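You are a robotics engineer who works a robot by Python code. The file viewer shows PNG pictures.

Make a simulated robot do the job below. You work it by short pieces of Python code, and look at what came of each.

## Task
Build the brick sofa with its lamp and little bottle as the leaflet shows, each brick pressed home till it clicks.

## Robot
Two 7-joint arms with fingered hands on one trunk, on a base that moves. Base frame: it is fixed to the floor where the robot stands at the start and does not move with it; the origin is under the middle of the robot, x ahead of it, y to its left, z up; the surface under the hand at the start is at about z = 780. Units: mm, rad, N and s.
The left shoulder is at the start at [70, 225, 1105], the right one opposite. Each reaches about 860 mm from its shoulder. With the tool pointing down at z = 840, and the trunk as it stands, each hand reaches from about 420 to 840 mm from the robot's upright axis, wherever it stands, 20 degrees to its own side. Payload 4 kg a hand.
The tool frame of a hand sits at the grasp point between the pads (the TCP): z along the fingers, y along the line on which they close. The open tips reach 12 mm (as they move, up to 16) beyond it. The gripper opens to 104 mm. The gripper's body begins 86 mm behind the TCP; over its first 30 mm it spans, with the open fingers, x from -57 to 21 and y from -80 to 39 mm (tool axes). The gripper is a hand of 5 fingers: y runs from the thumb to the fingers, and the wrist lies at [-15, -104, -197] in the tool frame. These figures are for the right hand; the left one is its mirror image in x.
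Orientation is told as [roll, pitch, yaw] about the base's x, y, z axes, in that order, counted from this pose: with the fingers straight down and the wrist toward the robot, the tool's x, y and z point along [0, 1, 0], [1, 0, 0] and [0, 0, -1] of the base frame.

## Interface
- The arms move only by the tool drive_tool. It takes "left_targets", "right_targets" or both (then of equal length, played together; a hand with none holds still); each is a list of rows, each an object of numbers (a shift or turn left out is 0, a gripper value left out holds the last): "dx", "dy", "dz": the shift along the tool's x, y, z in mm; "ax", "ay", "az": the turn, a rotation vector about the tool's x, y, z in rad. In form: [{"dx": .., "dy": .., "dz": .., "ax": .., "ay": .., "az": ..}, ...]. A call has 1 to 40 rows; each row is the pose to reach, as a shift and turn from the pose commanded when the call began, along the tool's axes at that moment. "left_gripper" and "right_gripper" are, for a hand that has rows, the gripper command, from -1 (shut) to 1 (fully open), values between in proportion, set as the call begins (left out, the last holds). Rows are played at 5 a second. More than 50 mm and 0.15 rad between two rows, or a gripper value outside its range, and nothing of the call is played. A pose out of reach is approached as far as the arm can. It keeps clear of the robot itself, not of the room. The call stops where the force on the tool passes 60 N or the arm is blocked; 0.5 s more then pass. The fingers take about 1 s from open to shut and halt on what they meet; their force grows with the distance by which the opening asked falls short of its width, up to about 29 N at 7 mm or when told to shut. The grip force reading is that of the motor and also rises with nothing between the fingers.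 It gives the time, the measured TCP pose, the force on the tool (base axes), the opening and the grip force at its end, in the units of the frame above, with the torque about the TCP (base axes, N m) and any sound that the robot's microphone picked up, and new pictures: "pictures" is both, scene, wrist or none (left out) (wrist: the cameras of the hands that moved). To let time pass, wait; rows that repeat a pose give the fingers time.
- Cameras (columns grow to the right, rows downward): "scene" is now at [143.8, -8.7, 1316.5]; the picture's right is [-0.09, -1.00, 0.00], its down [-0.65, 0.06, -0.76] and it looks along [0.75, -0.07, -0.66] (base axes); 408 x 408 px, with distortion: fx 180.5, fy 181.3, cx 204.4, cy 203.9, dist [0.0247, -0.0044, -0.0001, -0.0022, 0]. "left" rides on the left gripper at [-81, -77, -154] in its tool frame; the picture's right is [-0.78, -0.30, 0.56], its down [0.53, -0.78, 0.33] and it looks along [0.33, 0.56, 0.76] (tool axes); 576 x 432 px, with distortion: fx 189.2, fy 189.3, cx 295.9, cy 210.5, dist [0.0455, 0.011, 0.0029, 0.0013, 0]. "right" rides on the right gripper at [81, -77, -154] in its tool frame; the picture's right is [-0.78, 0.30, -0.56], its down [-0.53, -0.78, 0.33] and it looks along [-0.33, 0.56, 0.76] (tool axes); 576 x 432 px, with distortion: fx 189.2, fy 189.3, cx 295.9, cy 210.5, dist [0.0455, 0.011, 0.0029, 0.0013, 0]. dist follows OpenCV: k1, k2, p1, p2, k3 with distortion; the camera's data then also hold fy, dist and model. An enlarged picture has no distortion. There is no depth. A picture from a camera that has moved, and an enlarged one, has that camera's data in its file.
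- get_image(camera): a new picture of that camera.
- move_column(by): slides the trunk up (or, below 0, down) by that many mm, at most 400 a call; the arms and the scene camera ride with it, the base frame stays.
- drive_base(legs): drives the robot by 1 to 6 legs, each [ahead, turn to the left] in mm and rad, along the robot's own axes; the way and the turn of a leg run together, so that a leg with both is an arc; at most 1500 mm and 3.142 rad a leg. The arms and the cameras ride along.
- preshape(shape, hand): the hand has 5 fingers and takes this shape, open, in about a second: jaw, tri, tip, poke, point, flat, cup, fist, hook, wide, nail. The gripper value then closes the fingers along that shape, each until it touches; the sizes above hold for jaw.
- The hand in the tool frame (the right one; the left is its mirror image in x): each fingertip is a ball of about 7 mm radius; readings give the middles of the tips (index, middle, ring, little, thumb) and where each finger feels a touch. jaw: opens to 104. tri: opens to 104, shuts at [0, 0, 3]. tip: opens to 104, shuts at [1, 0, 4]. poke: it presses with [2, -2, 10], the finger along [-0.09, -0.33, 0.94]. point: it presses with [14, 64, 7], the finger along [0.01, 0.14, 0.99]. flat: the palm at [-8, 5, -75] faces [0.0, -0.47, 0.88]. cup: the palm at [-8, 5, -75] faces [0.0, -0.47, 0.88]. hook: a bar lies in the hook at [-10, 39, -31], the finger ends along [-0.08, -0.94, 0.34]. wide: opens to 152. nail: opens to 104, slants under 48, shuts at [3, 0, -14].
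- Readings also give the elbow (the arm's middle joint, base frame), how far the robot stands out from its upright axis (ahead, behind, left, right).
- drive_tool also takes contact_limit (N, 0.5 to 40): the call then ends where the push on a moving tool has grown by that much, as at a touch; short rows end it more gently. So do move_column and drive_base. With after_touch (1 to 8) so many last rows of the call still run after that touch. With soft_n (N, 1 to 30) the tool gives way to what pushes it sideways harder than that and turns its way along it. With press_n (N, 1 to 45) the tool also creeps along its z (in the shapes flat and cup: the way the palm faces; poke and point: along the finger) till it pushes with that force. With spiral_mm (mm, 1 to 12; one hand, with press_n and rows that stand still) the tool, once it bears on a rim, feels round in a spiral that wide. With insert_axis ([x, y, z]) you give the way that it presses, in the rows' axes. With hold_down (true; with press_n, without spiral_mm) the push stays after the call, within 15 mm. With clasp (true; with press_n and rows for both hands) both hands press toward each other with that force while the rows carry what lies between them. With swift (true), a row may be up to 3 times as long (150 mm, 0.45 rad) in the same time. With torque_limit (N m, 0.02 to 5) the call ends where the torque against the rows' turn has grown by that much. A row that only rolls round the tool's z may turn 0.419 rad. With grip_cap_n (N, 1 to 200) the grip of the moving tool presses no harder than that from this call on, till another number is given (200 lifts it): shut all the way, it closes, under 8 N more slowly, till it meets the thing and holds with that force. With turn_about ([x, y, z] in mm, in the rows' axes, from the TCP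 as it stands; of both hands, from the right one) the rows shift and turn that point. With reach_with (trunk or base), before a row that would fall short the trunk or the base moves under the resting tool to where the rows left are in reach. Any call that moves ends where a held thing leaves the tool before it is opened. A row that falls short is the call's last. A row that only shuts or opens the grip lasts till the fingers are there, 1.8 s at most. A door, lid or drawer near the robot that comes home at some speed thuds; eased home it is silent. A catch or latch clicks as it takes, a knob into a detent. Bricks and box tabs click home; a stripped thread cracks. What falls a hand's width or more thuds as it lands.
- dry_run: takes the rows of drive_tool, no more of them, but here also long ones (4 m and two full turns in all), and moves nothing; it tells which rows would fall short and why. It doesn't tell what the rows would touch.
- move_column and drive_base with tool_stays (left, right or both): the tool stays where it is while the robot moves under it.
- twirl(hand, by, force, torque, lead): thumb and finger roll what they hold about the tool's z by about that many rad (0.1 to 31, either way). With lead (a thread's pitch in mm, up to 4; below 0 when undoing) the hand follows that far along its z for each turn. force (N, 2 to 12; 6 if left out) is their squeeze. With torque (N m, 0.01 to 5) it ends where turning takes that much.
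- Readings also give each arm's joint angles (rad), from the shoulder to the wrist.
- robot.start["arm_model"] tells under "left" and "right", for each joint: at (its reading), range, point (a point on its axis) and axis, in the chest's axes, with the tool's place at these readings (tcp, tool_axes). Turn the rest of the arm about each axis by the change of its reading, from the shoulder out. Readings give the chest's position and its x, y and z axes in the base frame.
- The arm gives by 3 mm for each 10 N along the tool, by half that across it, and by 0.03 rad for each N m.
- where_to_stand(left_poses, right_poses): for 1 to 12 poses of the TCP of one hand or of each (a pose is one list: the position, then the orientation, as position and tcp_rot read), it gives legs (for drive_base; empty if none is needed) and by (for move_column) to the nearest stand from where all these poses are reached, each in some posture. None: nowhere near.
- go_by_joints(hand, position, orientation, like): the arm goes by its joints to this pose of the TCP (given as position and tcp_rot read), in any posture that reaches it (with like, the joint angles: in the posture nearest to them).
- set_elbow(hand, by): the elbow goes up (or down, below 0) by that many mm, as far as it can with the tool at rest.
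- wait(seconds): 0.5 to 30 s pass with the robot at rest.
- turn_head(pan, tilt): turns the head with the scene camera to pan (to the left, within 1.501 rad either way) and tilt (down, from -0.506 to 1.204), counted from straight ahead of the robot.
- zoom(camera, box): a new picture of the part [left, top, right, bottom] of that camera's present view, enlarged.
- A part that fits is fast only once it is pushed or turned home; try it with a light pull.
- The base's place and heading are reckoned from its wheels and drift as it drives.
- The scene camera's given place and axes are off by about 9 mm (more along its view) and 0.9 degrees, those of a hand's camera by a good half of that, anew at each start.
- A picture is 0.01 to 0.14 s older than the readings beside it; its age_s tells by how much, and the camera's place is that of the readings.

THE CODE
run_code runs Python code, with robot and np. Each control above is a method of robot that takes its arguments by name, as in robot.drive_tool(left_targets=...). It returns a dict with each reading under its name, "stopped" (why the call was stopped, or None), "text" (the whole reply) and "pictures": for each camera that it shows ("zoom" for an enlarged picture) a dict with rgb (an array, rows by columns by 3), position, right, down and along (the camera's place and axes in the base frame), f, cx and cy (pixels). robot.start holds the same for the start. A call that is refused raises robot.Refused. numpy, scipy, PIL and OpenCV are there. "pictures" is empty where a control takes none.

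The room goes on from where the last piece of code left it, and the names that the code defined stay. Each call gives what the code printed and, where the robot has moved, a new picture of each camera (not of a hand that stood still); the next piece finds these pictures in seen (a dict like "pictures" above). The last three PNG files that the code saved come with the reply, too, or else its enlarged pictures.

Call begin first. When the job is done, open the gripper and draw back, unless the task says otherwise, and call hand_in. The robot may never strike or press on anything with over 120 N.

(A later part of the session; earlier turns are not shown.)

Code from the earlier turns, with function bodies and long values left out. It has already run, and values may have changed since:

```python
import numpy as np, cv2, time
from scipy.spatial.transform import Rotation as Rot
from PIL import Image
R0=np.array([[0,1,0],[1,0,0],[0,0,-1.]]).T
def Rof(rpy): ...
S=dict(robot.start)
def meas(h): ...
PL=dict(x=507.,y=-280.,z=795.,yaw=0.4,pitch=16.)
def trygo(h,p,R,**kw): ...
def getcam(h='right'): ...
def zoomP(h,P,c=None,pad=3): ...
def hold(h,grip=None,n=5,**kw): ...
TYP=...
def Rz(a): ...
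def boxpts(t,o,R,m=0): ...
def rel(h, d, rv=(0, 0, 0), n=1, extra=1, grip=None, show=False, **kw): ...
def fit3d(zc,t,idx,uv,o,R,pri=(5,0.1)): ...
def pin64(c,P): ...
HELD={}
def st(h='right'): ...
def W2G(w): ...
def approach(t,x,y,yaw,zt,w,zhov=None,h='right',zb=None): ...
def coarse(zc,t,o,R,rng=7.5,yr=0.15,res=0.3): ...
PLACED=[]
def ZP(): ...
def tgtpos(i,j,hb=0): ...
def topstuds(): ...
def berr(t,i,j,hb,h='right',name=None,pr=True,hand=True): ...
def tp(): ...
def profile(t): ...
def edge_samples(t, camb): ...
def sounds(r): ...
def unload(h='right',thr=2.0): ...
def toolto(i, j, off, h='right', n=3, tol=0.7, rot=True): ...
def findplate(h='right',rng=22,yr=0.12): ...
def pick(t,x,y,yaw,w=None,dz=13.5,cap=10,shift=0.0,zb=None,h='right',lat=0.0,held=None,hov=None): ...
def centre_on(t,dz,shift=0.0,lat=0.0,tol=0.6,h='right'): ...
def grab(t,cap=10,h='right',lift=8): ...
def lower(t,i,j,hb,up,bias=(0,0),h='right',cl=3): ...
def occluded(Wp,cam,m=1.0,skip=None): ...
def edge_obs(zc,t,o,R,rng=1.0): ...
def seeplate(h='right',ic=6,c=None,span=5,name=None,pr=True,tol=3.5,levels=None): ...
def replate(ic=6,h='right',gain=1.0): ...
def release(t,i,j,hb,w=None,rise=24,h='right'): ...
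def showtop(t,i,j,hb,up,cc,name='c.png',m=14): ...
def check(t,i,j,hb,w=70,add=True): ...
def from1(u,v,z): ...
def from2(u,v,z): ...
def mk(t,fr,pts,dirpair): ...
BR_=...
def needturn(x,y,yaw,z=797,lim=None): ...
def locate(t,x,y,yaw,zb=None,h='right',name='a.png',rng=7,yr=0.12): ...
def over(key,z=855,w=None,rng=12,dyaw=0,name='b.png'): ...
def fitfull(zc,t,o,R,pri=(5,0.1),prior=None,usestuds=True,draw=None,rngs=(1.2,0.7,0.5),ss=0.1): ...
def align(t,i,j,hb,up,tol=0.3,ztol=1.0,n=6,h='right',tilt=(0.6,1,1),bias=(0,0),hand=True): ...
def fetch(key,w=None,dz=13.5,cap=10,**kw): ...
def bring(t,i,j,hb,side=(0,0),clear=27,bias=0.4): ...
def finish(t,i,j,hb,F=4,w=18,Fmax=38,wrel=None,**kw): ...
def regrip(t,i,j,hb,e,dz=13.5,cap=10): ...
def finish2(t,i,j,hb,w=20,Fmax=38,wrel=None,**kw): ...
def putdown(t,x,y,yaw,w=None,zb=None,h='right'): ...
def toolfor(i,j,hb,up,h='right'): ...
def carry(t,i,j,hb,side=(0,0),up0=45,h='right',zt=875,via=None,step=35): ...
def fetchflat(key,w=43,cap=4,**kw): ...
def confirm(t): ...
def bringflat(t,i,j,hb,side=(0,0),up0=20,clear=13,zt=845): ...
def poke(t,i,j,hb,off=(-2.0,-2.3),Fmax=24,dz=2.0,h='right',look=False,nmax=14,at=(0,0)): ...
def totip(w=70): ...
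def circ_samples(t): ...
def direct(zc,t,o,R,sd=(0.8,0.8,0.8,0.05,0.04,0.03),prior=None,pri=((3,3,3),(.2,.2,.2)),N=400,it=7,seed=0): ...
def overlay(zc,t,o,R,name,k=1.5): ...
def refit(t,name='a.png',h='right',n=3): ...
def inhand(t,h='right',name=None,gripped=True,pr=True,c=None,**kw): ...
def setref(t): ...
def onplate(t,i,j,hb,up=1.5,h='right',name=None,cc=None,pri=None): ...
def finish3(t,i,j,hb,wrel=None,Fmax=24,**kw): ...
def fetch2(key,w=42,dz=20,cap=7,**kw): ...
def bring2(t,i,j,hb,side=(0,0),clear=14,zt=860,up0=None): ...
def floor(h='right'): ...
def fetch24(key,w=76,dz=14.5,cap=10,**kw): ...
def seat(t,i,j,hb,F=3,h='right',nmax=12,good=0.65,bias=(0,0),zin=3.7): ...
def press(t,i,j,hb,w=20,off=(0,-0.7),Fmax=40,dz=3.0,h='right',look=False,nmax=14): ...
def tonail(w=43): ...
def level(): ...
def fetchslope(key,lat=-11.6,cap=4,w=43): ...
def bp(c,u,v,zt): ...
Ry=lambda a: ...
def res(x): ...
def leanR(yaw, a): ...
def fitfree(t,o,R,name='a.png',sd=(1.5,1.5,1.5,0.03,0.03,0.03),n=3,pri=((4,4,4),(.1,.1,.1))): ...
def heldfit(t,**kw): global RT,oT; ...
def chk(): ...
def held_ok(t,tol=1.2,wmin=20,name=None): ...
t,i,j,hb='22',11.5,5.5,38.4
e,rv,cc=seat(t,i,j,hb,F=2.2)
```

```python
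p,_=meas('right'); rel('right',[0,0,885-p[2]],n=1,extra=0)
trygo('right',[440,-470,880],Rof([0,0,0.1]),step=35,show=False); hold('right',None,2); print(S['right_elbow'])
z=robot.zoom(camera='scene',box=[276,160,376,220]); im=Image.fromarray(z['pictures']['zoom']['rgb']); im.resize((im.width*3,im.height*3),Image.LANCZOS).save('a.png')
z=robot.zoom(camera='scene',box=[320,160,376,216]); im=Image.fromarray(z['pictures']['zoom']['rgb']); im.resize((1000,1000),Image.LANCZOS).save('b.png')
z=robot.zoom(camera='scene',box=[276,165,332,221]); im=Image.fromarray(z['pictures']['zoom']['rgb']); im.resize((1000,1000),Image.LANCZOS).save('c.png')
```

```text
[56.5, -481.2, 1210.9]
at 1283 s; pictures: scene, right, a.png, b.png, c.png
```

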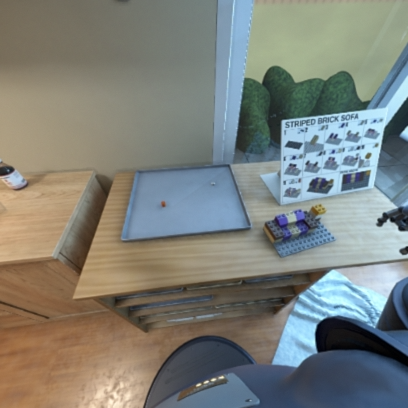

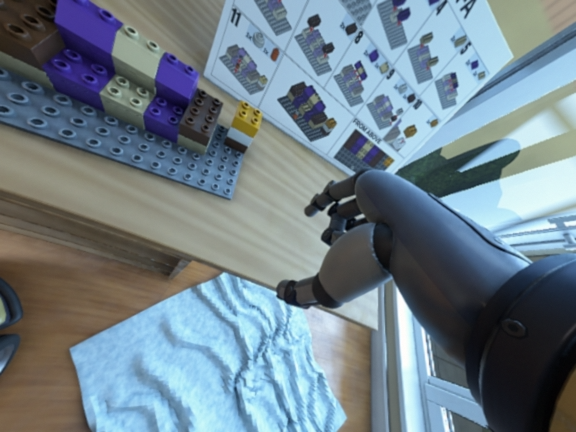

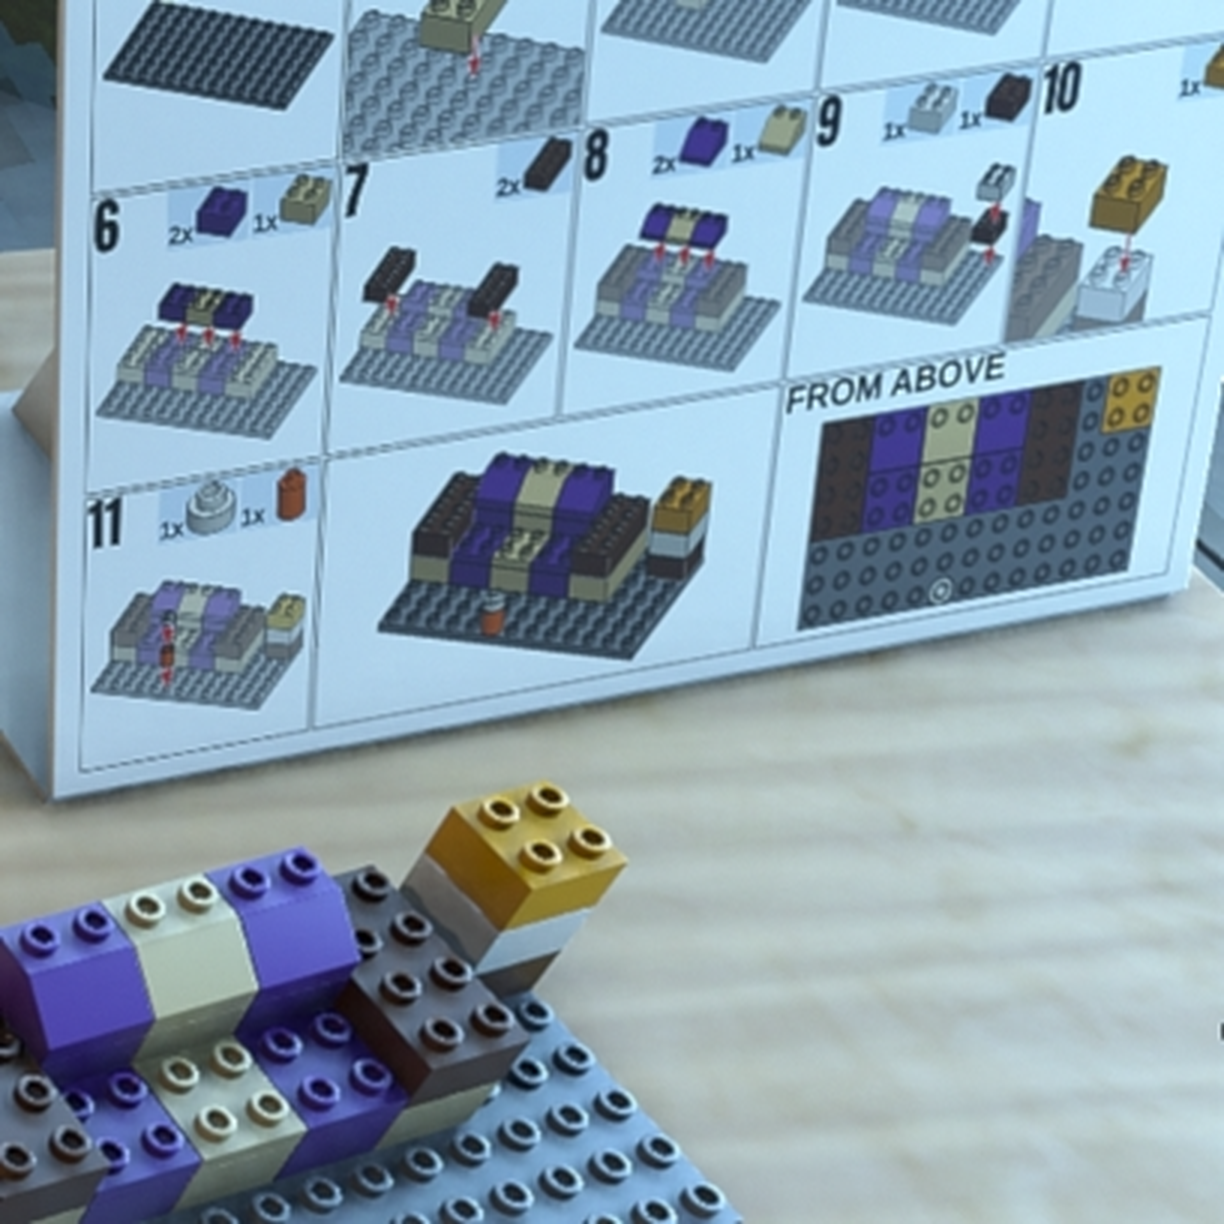

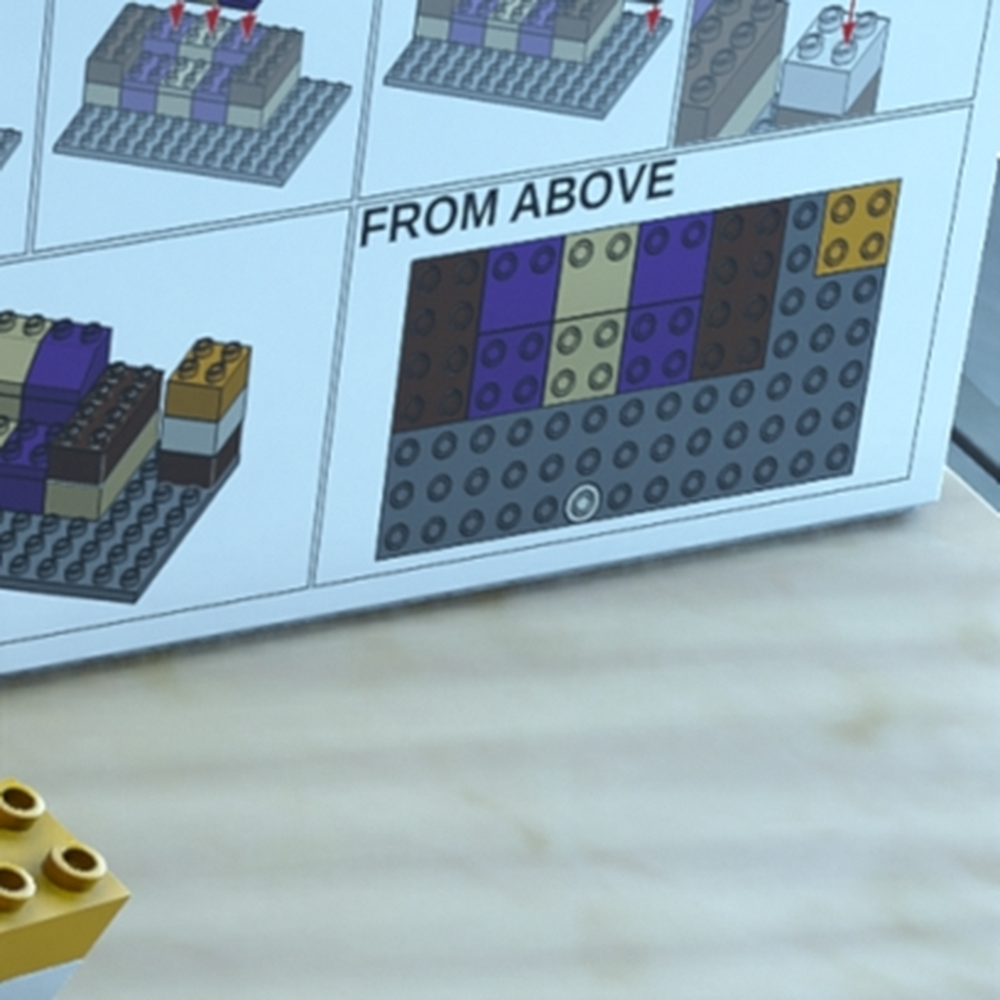

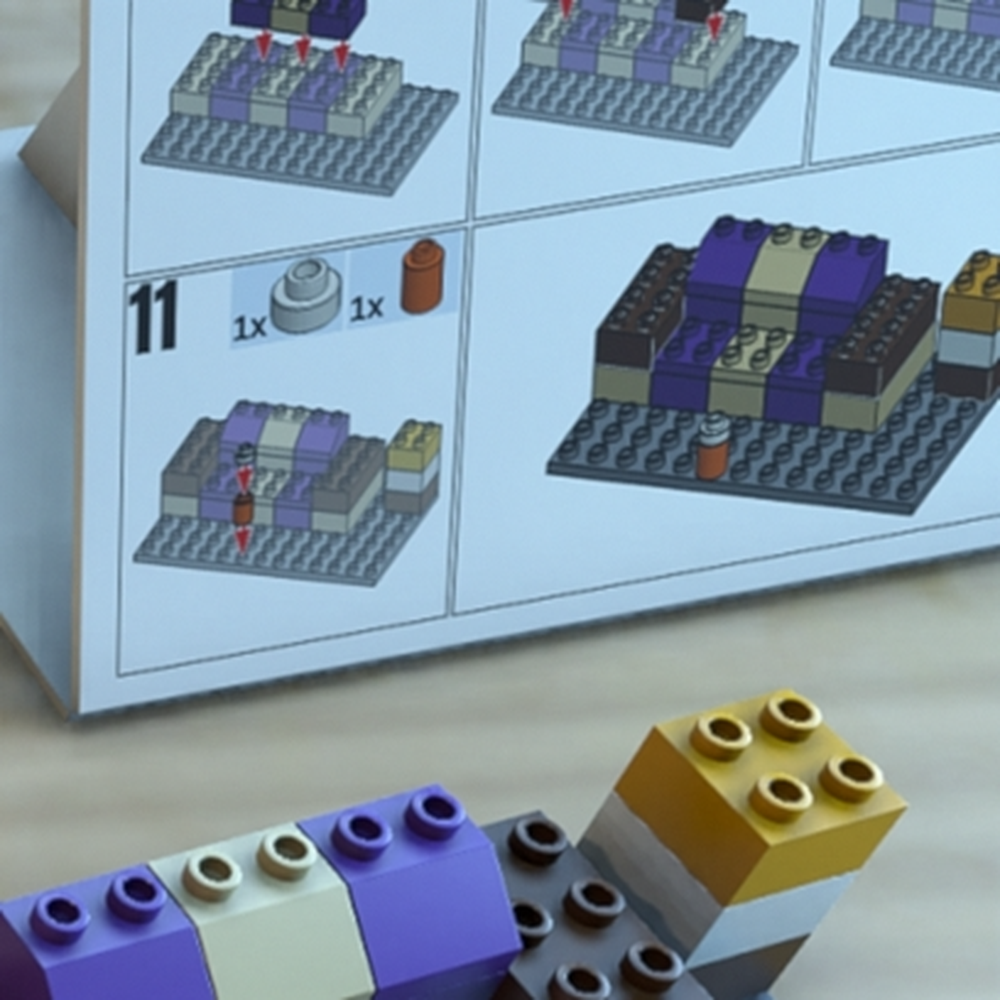

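```python
trygo('right',[500,-130,890],Rof([0,0,0.5]),step=35,show=False)
BR_['ORA'][3]=0.75
over('ORA',w=30,z=850)
```

```text
located [600.66 212.16 784.2 ] yaw 0.750 n 1 minsc 1.24 rms 0.00
  shift from the map [-0.68 -0.34] 0.000 q [1.285, 0.452, -1.386, 1.504, 0.873, -1.117, 0.78]
at 1291 s; pictures: scene, right, b.png
```

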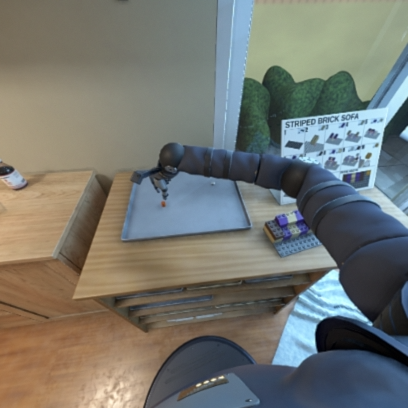

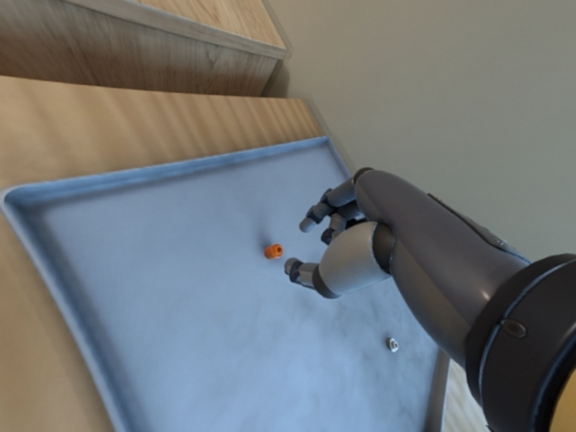

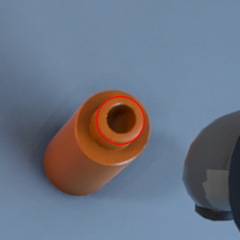

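```python
t='rb'; pick(*BR_['ORA'],w=28,dz=17.5,lat=-0.5); centre_on(t,17.5,0,-0.5,tol=0.5); st(); inhand(t,gripped=False,name='a.png')
```

```text
located [600.63 212.17 784.2 ] yaw 0.750 n 1 minsc 1.26 rms 0.00
located [600.48 211.91 784.2 ] yaw 0.750 n 1 minsc 1.09 rms 0.00
located [600.2  211.84 784.2 ] yaw 0.750 n 1 minsc 1.12 rms 0.00
right t 1294.0 pos [601.4, 211.1, 800.6] rot [0.0, -0.002, 0.75] F [-0.3, 0.6, -0.8] T [-0.01, -0.01, 0.01] w 27.4 g 0.0 stop None
in hand [  0.97   0.97 -17.25] mrad [-5.1 -4.6  1.8] score 88 zbot 783.7
t 1294.0 z 800.6 F [-0.3, 0.6, -0.8] T [-0.01, -0.01, 0.01] w 27.4 g 0.0 tips [[-0.3, 20.8, 3.9], [-8.7, -4.1, -46.6], [-0.2, -22.1, 3.0]] 
in hand [  0.77   1.1  -16.88] mrad [-8.6 -7.4  1.5] score 89 zbot 784.1
at 1294 s; pictures: scene, right, a.png
```

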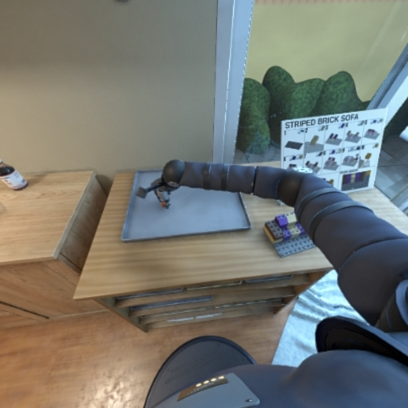

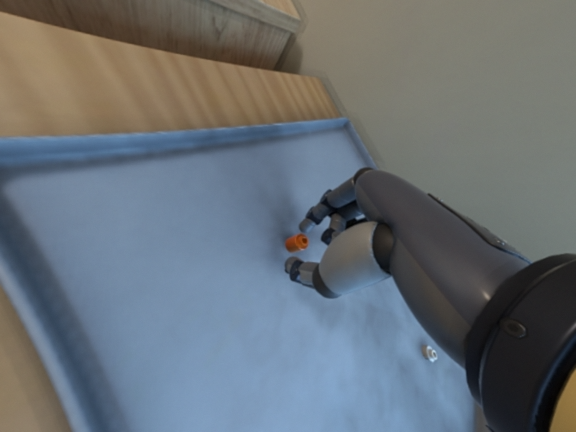

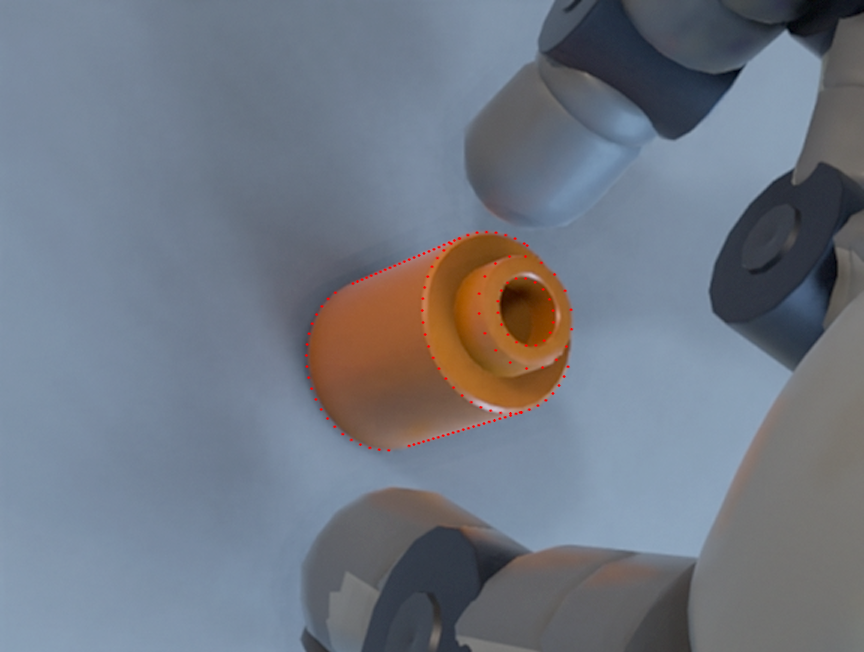

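```python
for k in range(3):
    d=R0@HELD['o']-[-0.3,0.6,-17.3]
    if np.abs(d[:2]).max()<0.6: break
    Rt=meas('right')[1]; rel('right',Rt@R0.T@d,extra=2); HELD['o']=HELD['o']-R0.T@d; inhand(t,gripped=False)
hold('right',W2G(20),3,grip_cap_n=4); st(); inhand(t,gripped=False)
hold('right',-1,4,grip_cap_n=4); st(); inhand(t,name='b.png')
rel('right',[0,0,4],n=2,extra=2); st(); inhand(t); hold('right',None,6); st(); inhand(t,name='a.png')
```

```text
in hand [  0.66   1.07 -17.61] mrad [-10.5  -8.8   3.4] score 90 zbot 785.1
in hand [ -1.04   0.83 -17.46] mrad [-12.1  -9.1   3.7] score 91 zbot 784.6
in hand [ -0.91   0.54 -16.72] mrad [-12.5  -9.5   7.9] score 91 zbot 784.8
t 1297.5 z 801.6 F [0.4, -0.5, -0.5] T [-0.02, 0.04, -0.02] w 17.9 g 0.0 tips [[0.1, 17.1, 4.9], [-8.1, -3.8, -46.4], [0.1, -17.3, 2.6]] 
in hand [ -0.52   0.53 -16.79] mrad [-11.8 -12.8  15.4] score 85 zbot 784.8
t 1299.1 z 801.5 F [-0.3, -0.4, 0.1] T [0.03, 0.01, 0.02] w 8.9 g 4.0 tips [[0.9, 12.4, 3.9], [-7.7, -3.9, -55.0], [0.3, -13.6, 3.1]] 
in hand [  0.39  -0.17 -18.4 ] mrad [ 9.5 23.3 20.3] score 79 zbot 783.1
t 1300.0 z 805.5 F [0.1, 0.2, 0.4] T [0.01, 0.02, 0.02] w 8.9 g 3.3 tips [[0.9, 12.4, 3.9], [-7.7, -3.9, -55.0], [0.3, -13.6, 3.1]] 
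in hand [  0.43  -0.24 -18.47] mrad [ 8.9 23.  23.6] score 79 zbot 786.2
t 1301.3 z 805.3 F [0.0, -0.2, 0.1] T [-0.01, 0.01, 0.03] w 8.9 g 4.3 tips [[0.9, 12.4, 3.9], [-7.7, -3.9, -55.0], [0.3, -13.6, 3.1]] 
in hand [  0.61  -0.36 -18.88] mrad [12.5 24.5 24.1] score 78 zbot 785.6
at 1301 s; pictures: scene, right, b.png, a.png
```

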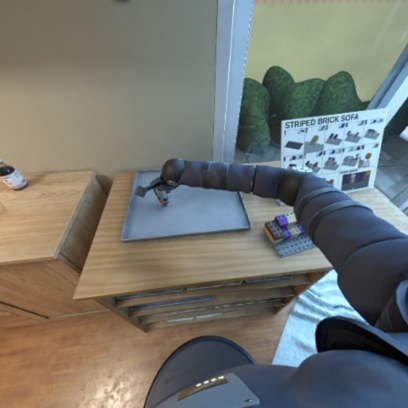

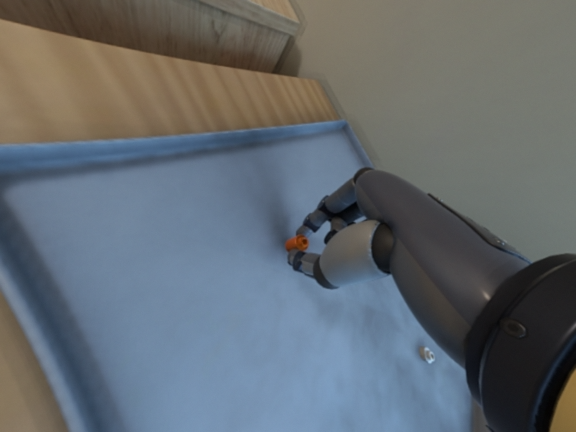

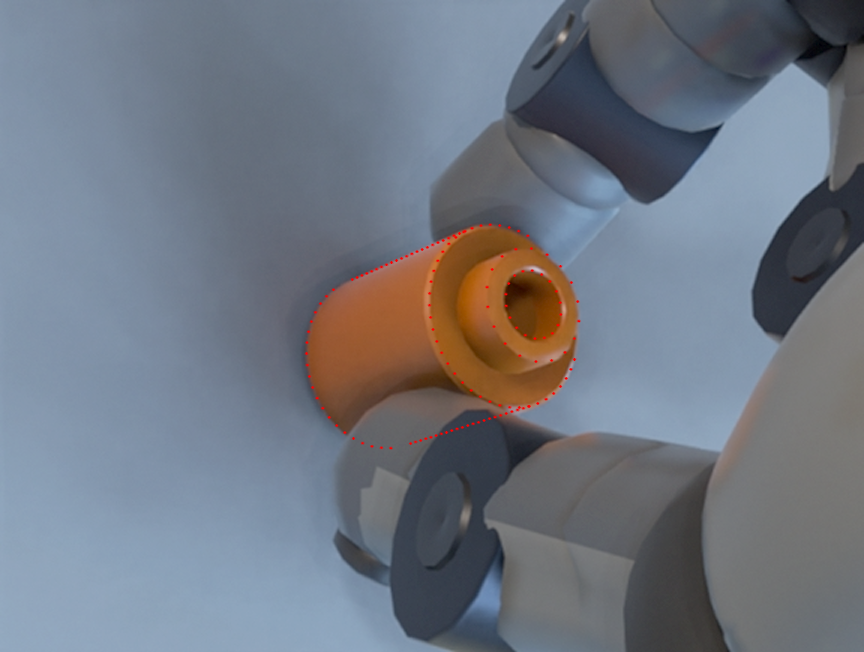

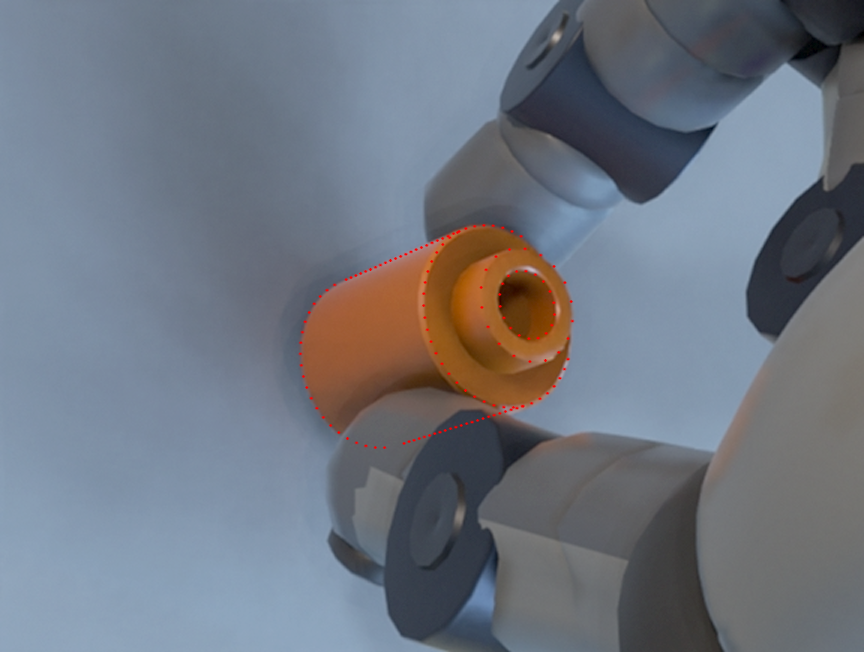

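```python
if 'inhand0' not in globals(): inhand0=inhand
def inhand(t,h='right',name=None,gripped=True,pr=True,c=None,**kw):
    if t not in('rb','rp') or 'zfix' not in HELD: return inhand0(t,h,name,gripped,pr,c,**kw)
    c=c or getcam(h); p,Rt=c['tool']; o=p+Rt@HELD['o']; R=Rt@HELD['R']; zc=zoomP(h,boxpts(t,o,R,9),c)
    o,R=coarse(zc,t,o,R,rng=3,yr=0)
    o,R,sc=direct(zc,t,o,R,sd=(0.5,0.5,0.3,0.03,0.03,0.001),N=600,it=9,pri=((2,2,0.25),(0.1,0.1,0.002)))
    ot=Rt.T@(o-p); ray=Rt.T@(c['position']-o-R[:,2]*TYP[t]['H']*0.7); ot=ot+ray*(HELD['zfix']-ot[2])/ray[2]
    rv=Rot.from_matrix(R0@Rt.T@R).as_rotvec(); rv[2]=0
    HELD.update(o=ot,R=R0.T@Rot.from_rotvec(rv).as_matrix(),t=t)
    if pr: print('in hand',R0@HELD['o'],'mrad',(rv*1000).round(1),'score %.0f'%sc,'zbot %.1f'%(p+Rt@ot)[2])
    if name: overlay(zc,t,p+Rt@ot,R,name)
    return zc
HELD['zfix']=17.3; inhand(t); inhand(t)
t,i,j,hb='rb',5,0,0
rel('right',[0,0,12],n=3,extra=1)
trygo('right',[560,60,822],Rof([0,0,0.5]),step=11,astep=0.06,show=False); hold('right',None,1); held_ok(t,wmin=5)
trygo('right',[520,-50,868],Rof([0,0,0.36]),step=11,astep=0.06,show=False); hold('right',None,1); held_ok(t,wmin=5)
carry(t,i,j,hb,(0,0),up0=30,zt=868,step=12); held_ok(t,wmin=5,name='a.png'); print(S['right_joint angles'])
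e,rv,cc=berr(t,i,j,hb,name='b.png')
```

```text
in hand [ -0.25   0.52 -17.3 ] mrad [10.5 27.3  0. ] score 78 zbot 787.2
in hand [ -0.13   0.37 -17.3 ] mrad [ 5.3 22.5  0. ] score 77 zbot 787.2
in hand [ -0.37   0.53 -17.3 ] mrad [-3.8  6.3  0. ] score 76 zbot 804.4
in hand [ -0.31   1.25 -17.3 ] mrad [10.1 10.1  0. ] score 77 zbot 852.4
plate now 496.3 -272.2 yaw 0.3591 (dz 0.2, n 40)
t 1315.2 z 832.8 F [-1.7, -0.3, 0.4] T [-0.01, 0.04, 0.02] w 7.1 g 3.7 tips [[0.5, 12.1, 5.1], [-7.7, -3.9, -55.0], [0.4, -15.1, 3.5]] 
in hand [ -0.26   0.6  -17.3 ] mrad [ 3.2 13.9  0. ] score 79 zbot 815.3
[1.056, 2.079, -1.662, 2.417, 0.705, -0.508, 0.908]
in hand [ -0.26   0.59 -17.3 ] mrad [ 2.6 14.7  0. ] score 79 zbot 815.3
plate: n 39 med 0.065 tool corr [-0.01  0.19 -0.17] [-4.69  0.06  0.28]
  brick-target (fwd,left,up) [ 1.6  -1.64 28.83] mrad [-12.1   8.   -3. ] | tool [ 448.1  -275.29  832.45]
at 1315 s; pictures: scene, right, a.png, b.png
```

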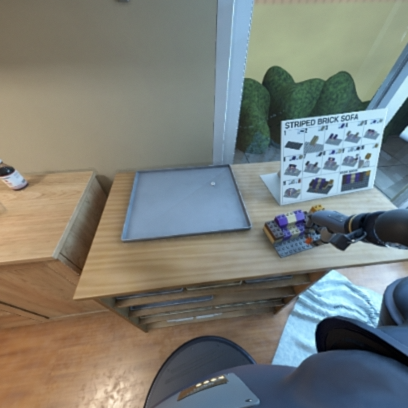

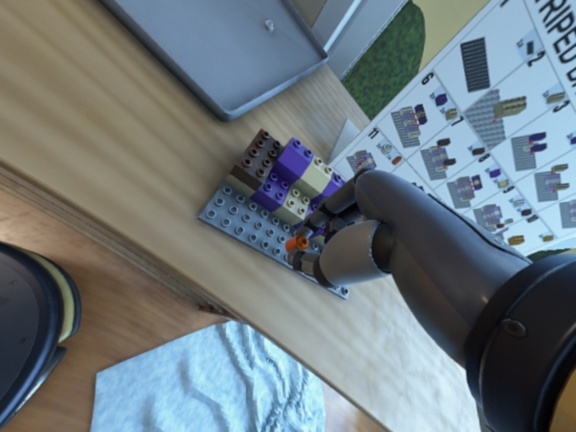

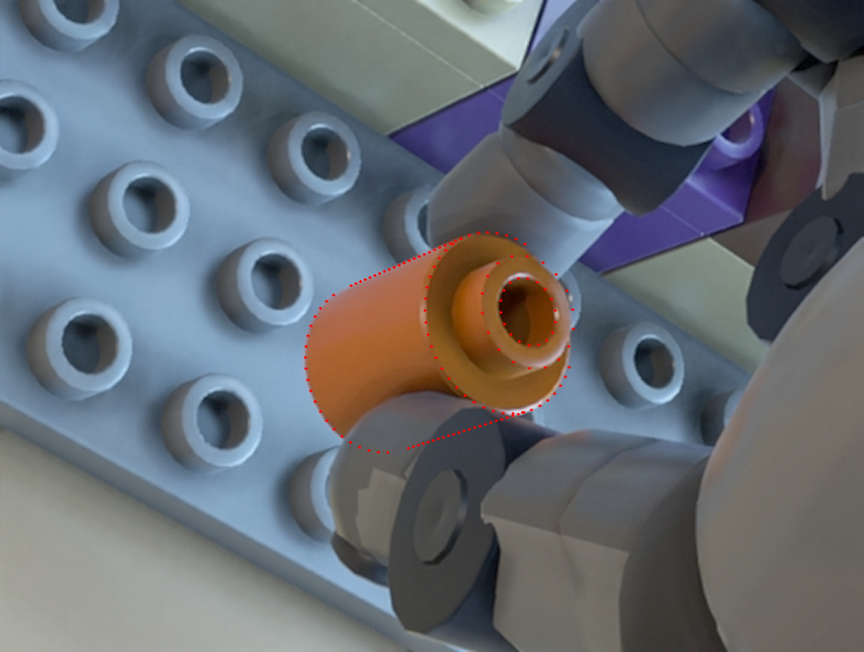

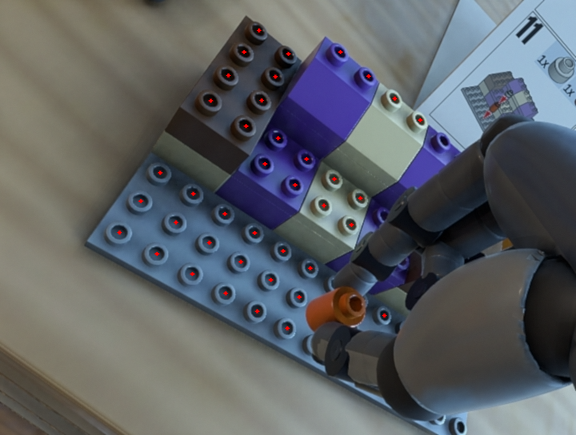

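```python
align(t,i,j,hb,16,tol=0.9,ztol=1.5,hand=True,tilt=(0.7,0.7,0),n=2)
lower(t,i,j,hb,7.5,cl=1.5)
e,rv,cc=align(t,i,j,hb,5.6,tol=0.45,n=4,tilt=(0.5,0.5,0)); st()
e,rv,cc=berr(t,i,j,hb,name='b.png')
```

```text
brick-target (fwd,left,up) [ 1.59 -1.65 28.83] mrad [-12.1   8.3  -2.9] | tool [ 448.1  -275.29  832.45]
  brick-target (fwd,left,up) [-0.34 -0.27 16.49] mrad [-1.8 14.4 -2.5] | tool [ 446.03 -274.82  820.11]
  brick-target (fwd,left,up) [-0.39 -0.29 16.48] mrad [-2.5 16.9 -2.5] | tool [ 446.03 -274.82  820.1 ]
t 1316.9 z 809.9 F [0.3, 0.1, 0.4] T [0.01, -0.02, 0.0] w 7.8 g 3.7 tips [[0.5, 12.1, 5.1], [-7.7, -3.9, -55.0], [1.3, -14.3, 2.9]] 
  brick-target (fwd,left,up) [-0.3  -0.08  7.56] mrad [ 5.2 22.6 -3. ] | tool [ 446.17 -275.22  811.18]
  brick-target (fwd,left,up) [0.11 0.11 5.69] mrad [ 5.4 15.3 -2.1] | tool [ 446.36 -275.09  809.31]
t 1317.6 z 808.9 F [0.7, -0.6, 0.3] T [0.01, 0.01, -0.03] w 7.9 g 4.2 tips [[0.5, 12.1, 5.1], [-7.7, -3.9, -55.0], [1.3, -14.3, 2.9]] 
in hand [ -0.38   1.41 -17.3 ] mrad [12.6 32.6  0. ] score 77 zbot 792.1
plate: n 39 med 0.099 tool corr [ 0.04  0.66 -0.11] [-3.3   2.3   1.01]
  brick-target (fwd,left,up) [0.1 0.1 5.7] mrad [ 5.  15.8 -2.1] | tool [ 446.36 -275.09  809.32]
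at 1318 s; pictures: scene, right, a.png, b.png
```

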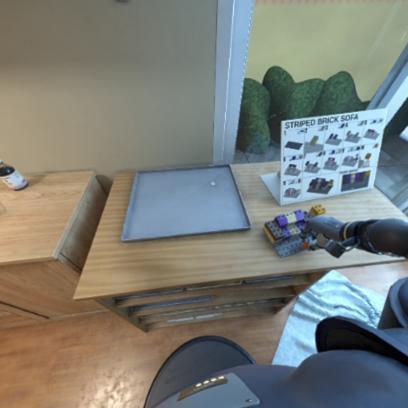

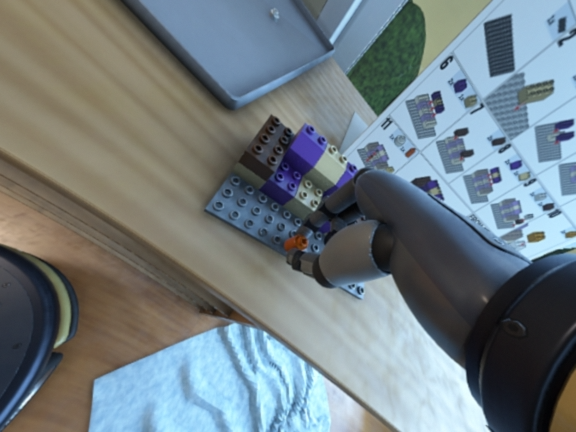

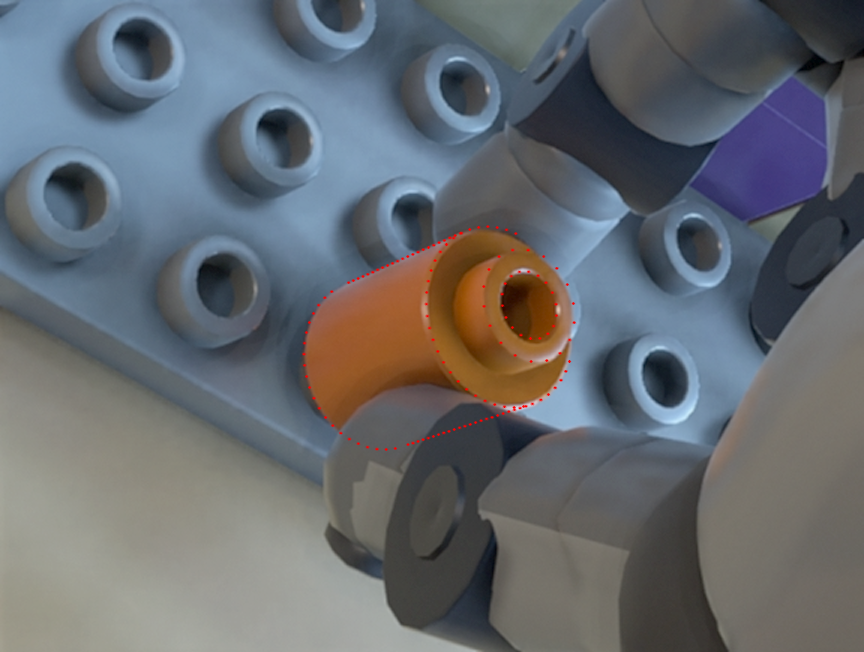

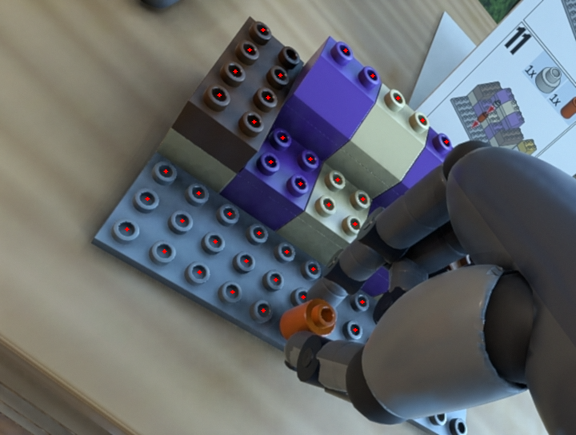

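```python
e,rv,cc=seat(t,i,j,hb,F=1.5,good=0.55); st(); inhand(t,name='a.png'); print(S.get('right_touch'))
```

```text
brick-target (fwd,left,up) [0.08 0.13 5.7 ] mrad [ 6.1 16.7 -2.1] | tool [ 446.36 -275.09  809.33]
  F [ 0.11 -0.33 -0.07]   brick-target (fwd,left,up) [ 0.14 -0.5   4.44] mrad [ 1.  20.4 -2.7] | tool [ 446.47 -275.05  808.07]
  F [ 0.55  0.42 -0.01]   brick-target (fwd,left,up) [0.14 0.03 3.56] mrad [-28.   10.8  -1.6] | tool [ 445.94 -274.11  807.18]
  F [ 0.62 -0.17  2.63]   brick-target (fwd,left,up) [ 0.37 -0.15  2.46] mrad [-40.5  19.5  -2. ] | tool [ 445.96 -273.85  806.07]
t 1319.7 z 804.9 F [0.1, 0.4, 2.8] T [0.02, -0.01, 0.02] w 7.7 g 3.8 tips [[0.2, 12.2, 5.4], [-7.7, -3.9, -55.0], [-1.0, -14.2, 2.8]] 
in hand [ -0.17  -0.13 -17.3 ] mrad [-32.6  36.6   0. ] score 78 zbot 788.1
[[1.0, 7.9, 4.9], None, None, None, [1.1, -7.7, 3.8]]
at 1320 s; pictures: scene, right, b.png, a.png
```

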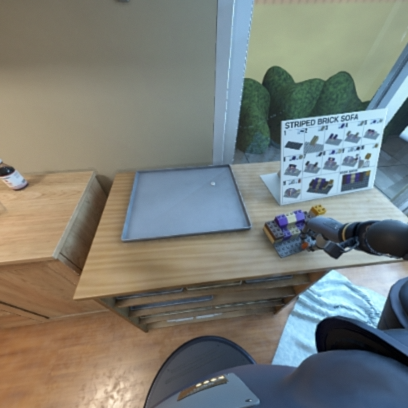

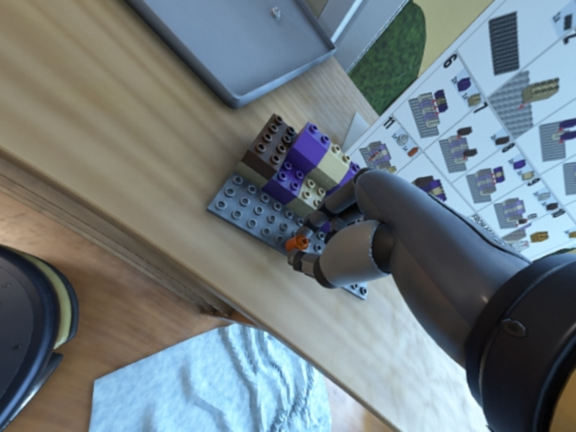

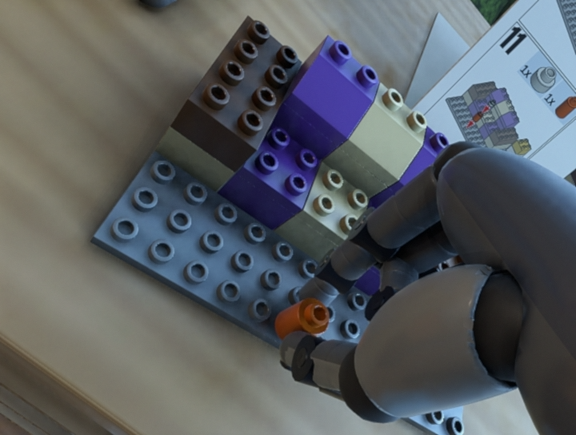

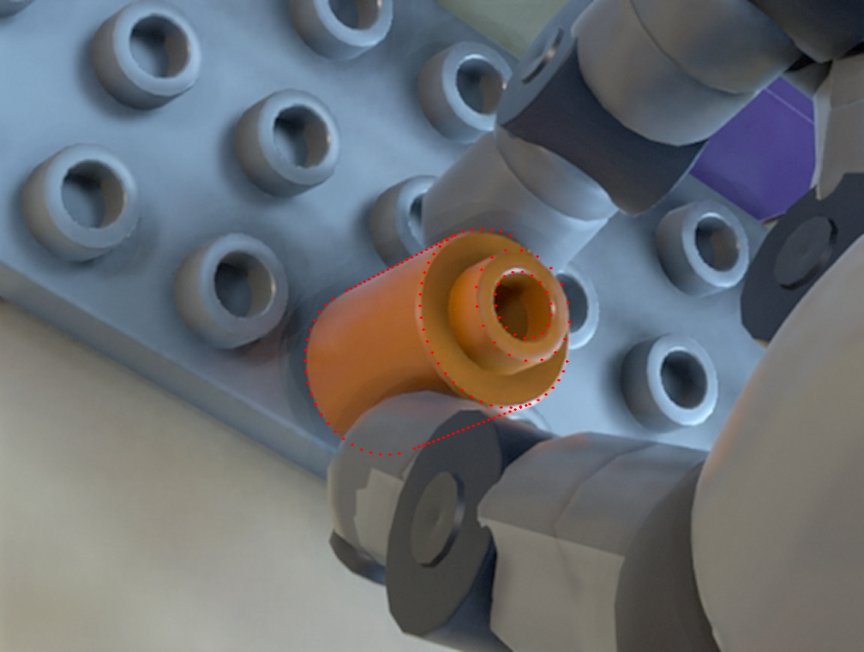

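```python
def pressheld(t,i,j,hb,Fmax=7,nmax=7,arm=13):
    e,rv,cc=berr(t,i,j,hb,pr=False); click=False
    for k in range(nmax):
        Rp=Rz(PL['yaw']); d=Rp@np.array([-rv[1]*arm*0.7,rv[0]*arm*0.7,0]); d[2]=-1.0
        r=rel('right',d,extra=2); click=bool(sounds(r)); Fm=np.array(S['right_mean force']); print('  F',Fm,S['right_width'],S['stopped'] or '',end='')
        e,rv,cc=berr(t,i,j,hb,pr=False)
        if click or Fm[2]>Fmax or np.abs(rv[:2]).max()>0.12: break
    inhand(t,name='a.png'); return click
ck=pressheld(t,i,j,hb); print(ck)
```

```text
brick-target (fwd,left,up) [ 0.39 -0.16  2.45] mrad [-40.7  18.9  -1.9] | tool [ 445.96 -273.85  806.06]
  F [ 0.23 -0.67  3.9 ] 8.4   brick-target (fwd,left,up) [ 0.55 -0.34  1.68] mrad [-69.5  29.3  -1.8] | tool [ 446.02 -273.65  805.29]
  F [ 0.31 -0.36  4.14] 8.4   brick-target (fwd,left,up) [ 0.6  -0.36  1.02] mrad [-46.   28.8  -1.5] | tool [ 446.12 -274.14  804.62]
  F [ 1.4  -0.07  3.56] 8.3   brick-target (fwd,left,up) [ 0.52 -0.4   0.12] mrad [-18.8  10.2  -0.2] | tool [ 445.6  -274.79  803.71]
  F [1.31 0.26 4.32] 11.2   brick-target (fwd,left,up) [ 0.82 -0.55 -0.73] mrad [ 8.7 -1.  -0.1] | tool [ 445.92 -275.05  802.87]
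  F [1.17 0.73 6.06] 11.6   brick-target (fwd,left,up) [ 1.   -0.72 -1.05] mrad [15.9 -5.4  0.8] | tool [ 446.33 -275.    802.55]
  F [ 1.19 -0.56  9.59] 11.8   brick-target (fwd,left,up) [ 0.96 -0.8  -1.15] mrad [18.6 -0.2  0.8] | tool [ 446.59 -274.93  802.45]
in hand [  0.13   0.47 -17.3 ] mrad [25.9 21.8  0. ] score 79 zbot 785.7
False
at 1324 s; pictures: scene, right, a.png
```

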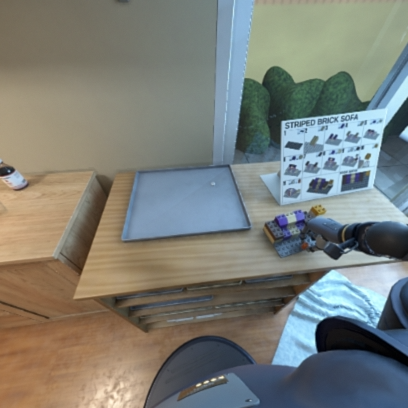

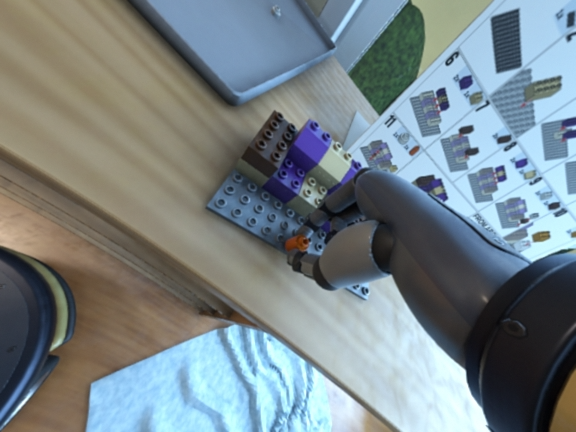

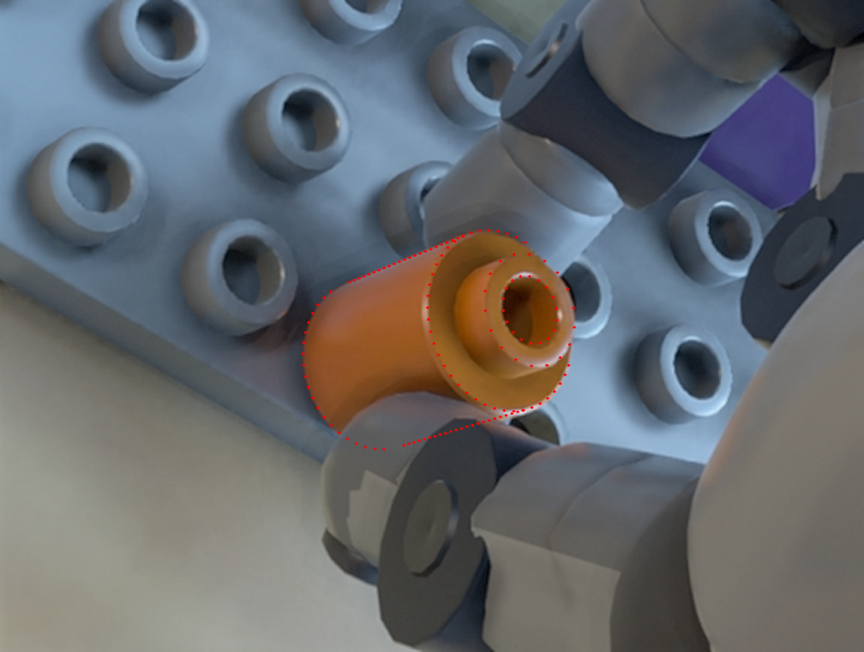

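```python
print(S.get('right_touch'))
e,rv,cc=release(t,i,j,hb,w=24,rise=26)
Rp=Rz(PL['yaw']); ray_=Rp.T@(cc['position']-tgtpos(i,j,hb)-[0,0,14]); ray_/=ray_[2]; print('height if centred',e[2]-(e[:2]@ray_[:2])/(ray_[:2]@ray_[:2]))
```

```text
[[3.7, 11.0, 8.0], None, None, None, [0.9, -8.1, 3.3]]
t 1326.1 z 801.8 F [1.0, 0.4, 0.7] T [-0.03, 0.03, -0.04] w 24.5 g 0.1 tips [[-0.1, 21.0, 4.8], [-8.1, -4.7, -50.9], [0.3, -20.2, 2.8]] 
  on plate (fwd,left,up) [-0.16  0.01  0.76] mrad [ 6.  -3.6 -4.4] score 87
height if centred 0.5851056309948988
at 1327 s; pictures: scene, right, a.png
```

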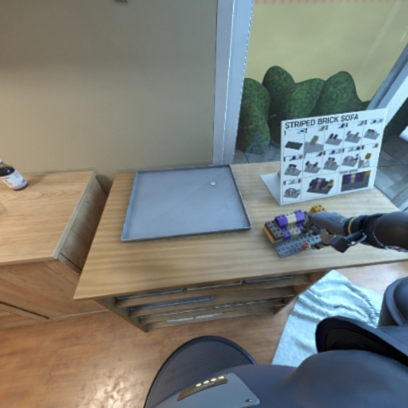

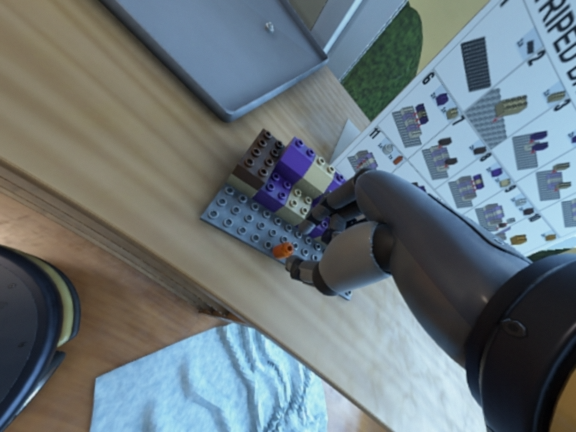

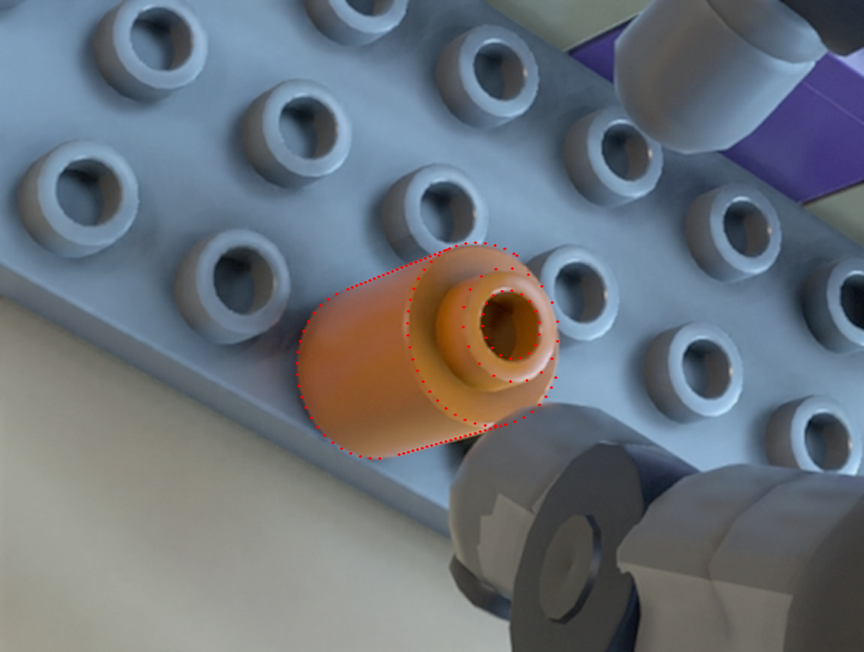

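```python
rel('right',[0,0,15],n=1,extra=0)
ok=poke(t,i,j,hb,off=(-1.3,-2.1),Fmax=9,dz=1.3); print(ok)
rel('right',[0,0,15],n=1,extra=0); totip(50); e,rv,cc=check(t,i,j,hb,w=50)
```

```text
[plate moved to 493.1 -273.5 yaw 0.3634]
  tool err [-0.06  1.04 -0.84]
  F [-0.15 -0.12 -0.09] T [-0.03, 0.02, -0.02] tip [3.1, -0.2, 3.1] 
  F [ 0.17  0.24 -0.31] T [0.01, 0.03, -0.02] tip [3.1, -0.2, 3.1] 
  F [-0.41 -0.32  0.09] T [0.0, -0.02, 0.0] tip [3.1, -0.2, 3.1] 
  F [-0.08 -0.1   0.14] T [0.0, 0.02, 0.04] tip [3.1, -0.2, 3.1] 
  F [0.26 0.16 0.07] T [-0.01, 0.03, 0.0] tip [3.1, -0.2, 3.1] 
  F [ 0.    0.21 -0.02] T [0.05, 0.01, -0.03] tip [3.1, -0.2, 3.1] 
  F [ 0.25 -0.01 -0.36] T [0.01, 0.02, -0.04] tip [3.1, -0.2, 3.1] 
  F [ 0.36 -0.07 -0.16] T [-0.04, -0.01, 0.02] tip [3.1, -0.2, 3.1] 
  F [-0.23 -0.31 -0.02] T [-0.01, -0.04, 0.03] tip [2.3, 0.1, 3.5] 
  F [-0.73 -0.11 -0.36] T [0.01, 0.02, -0.01] tip [2.3, 0.1, 3.5] 
  F [-0.69 -0.35  0.29] T [-0.01, -0.01, -0.02] tip [2.3, 0.1, 3.5] 
  F [-0.23 -0.02  0.45] T [0.04, -0.01, 0.01] tip [2.6, -1.3, 3.2] 
  F [-1.79 -0.12  2.66] T [0.03, -0.08, -0.03] tip [2.5, -0.3, 2.8] 
  F [-0.1   0.08  0.1 ] T [-0.01, 0.0, 0.01] tip [1.7, 0.9, 3.2] 
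no click
False
plate now 514.5 -265.0 yaw 0.3561 (dz -0.5, n 49)
  on plate (fwd,left,up) [ 0.02 -0.05  0.43] mrad [10.4 64.9  2.9] score 94
at 1351 s; pictures: scene, right, a.png
```

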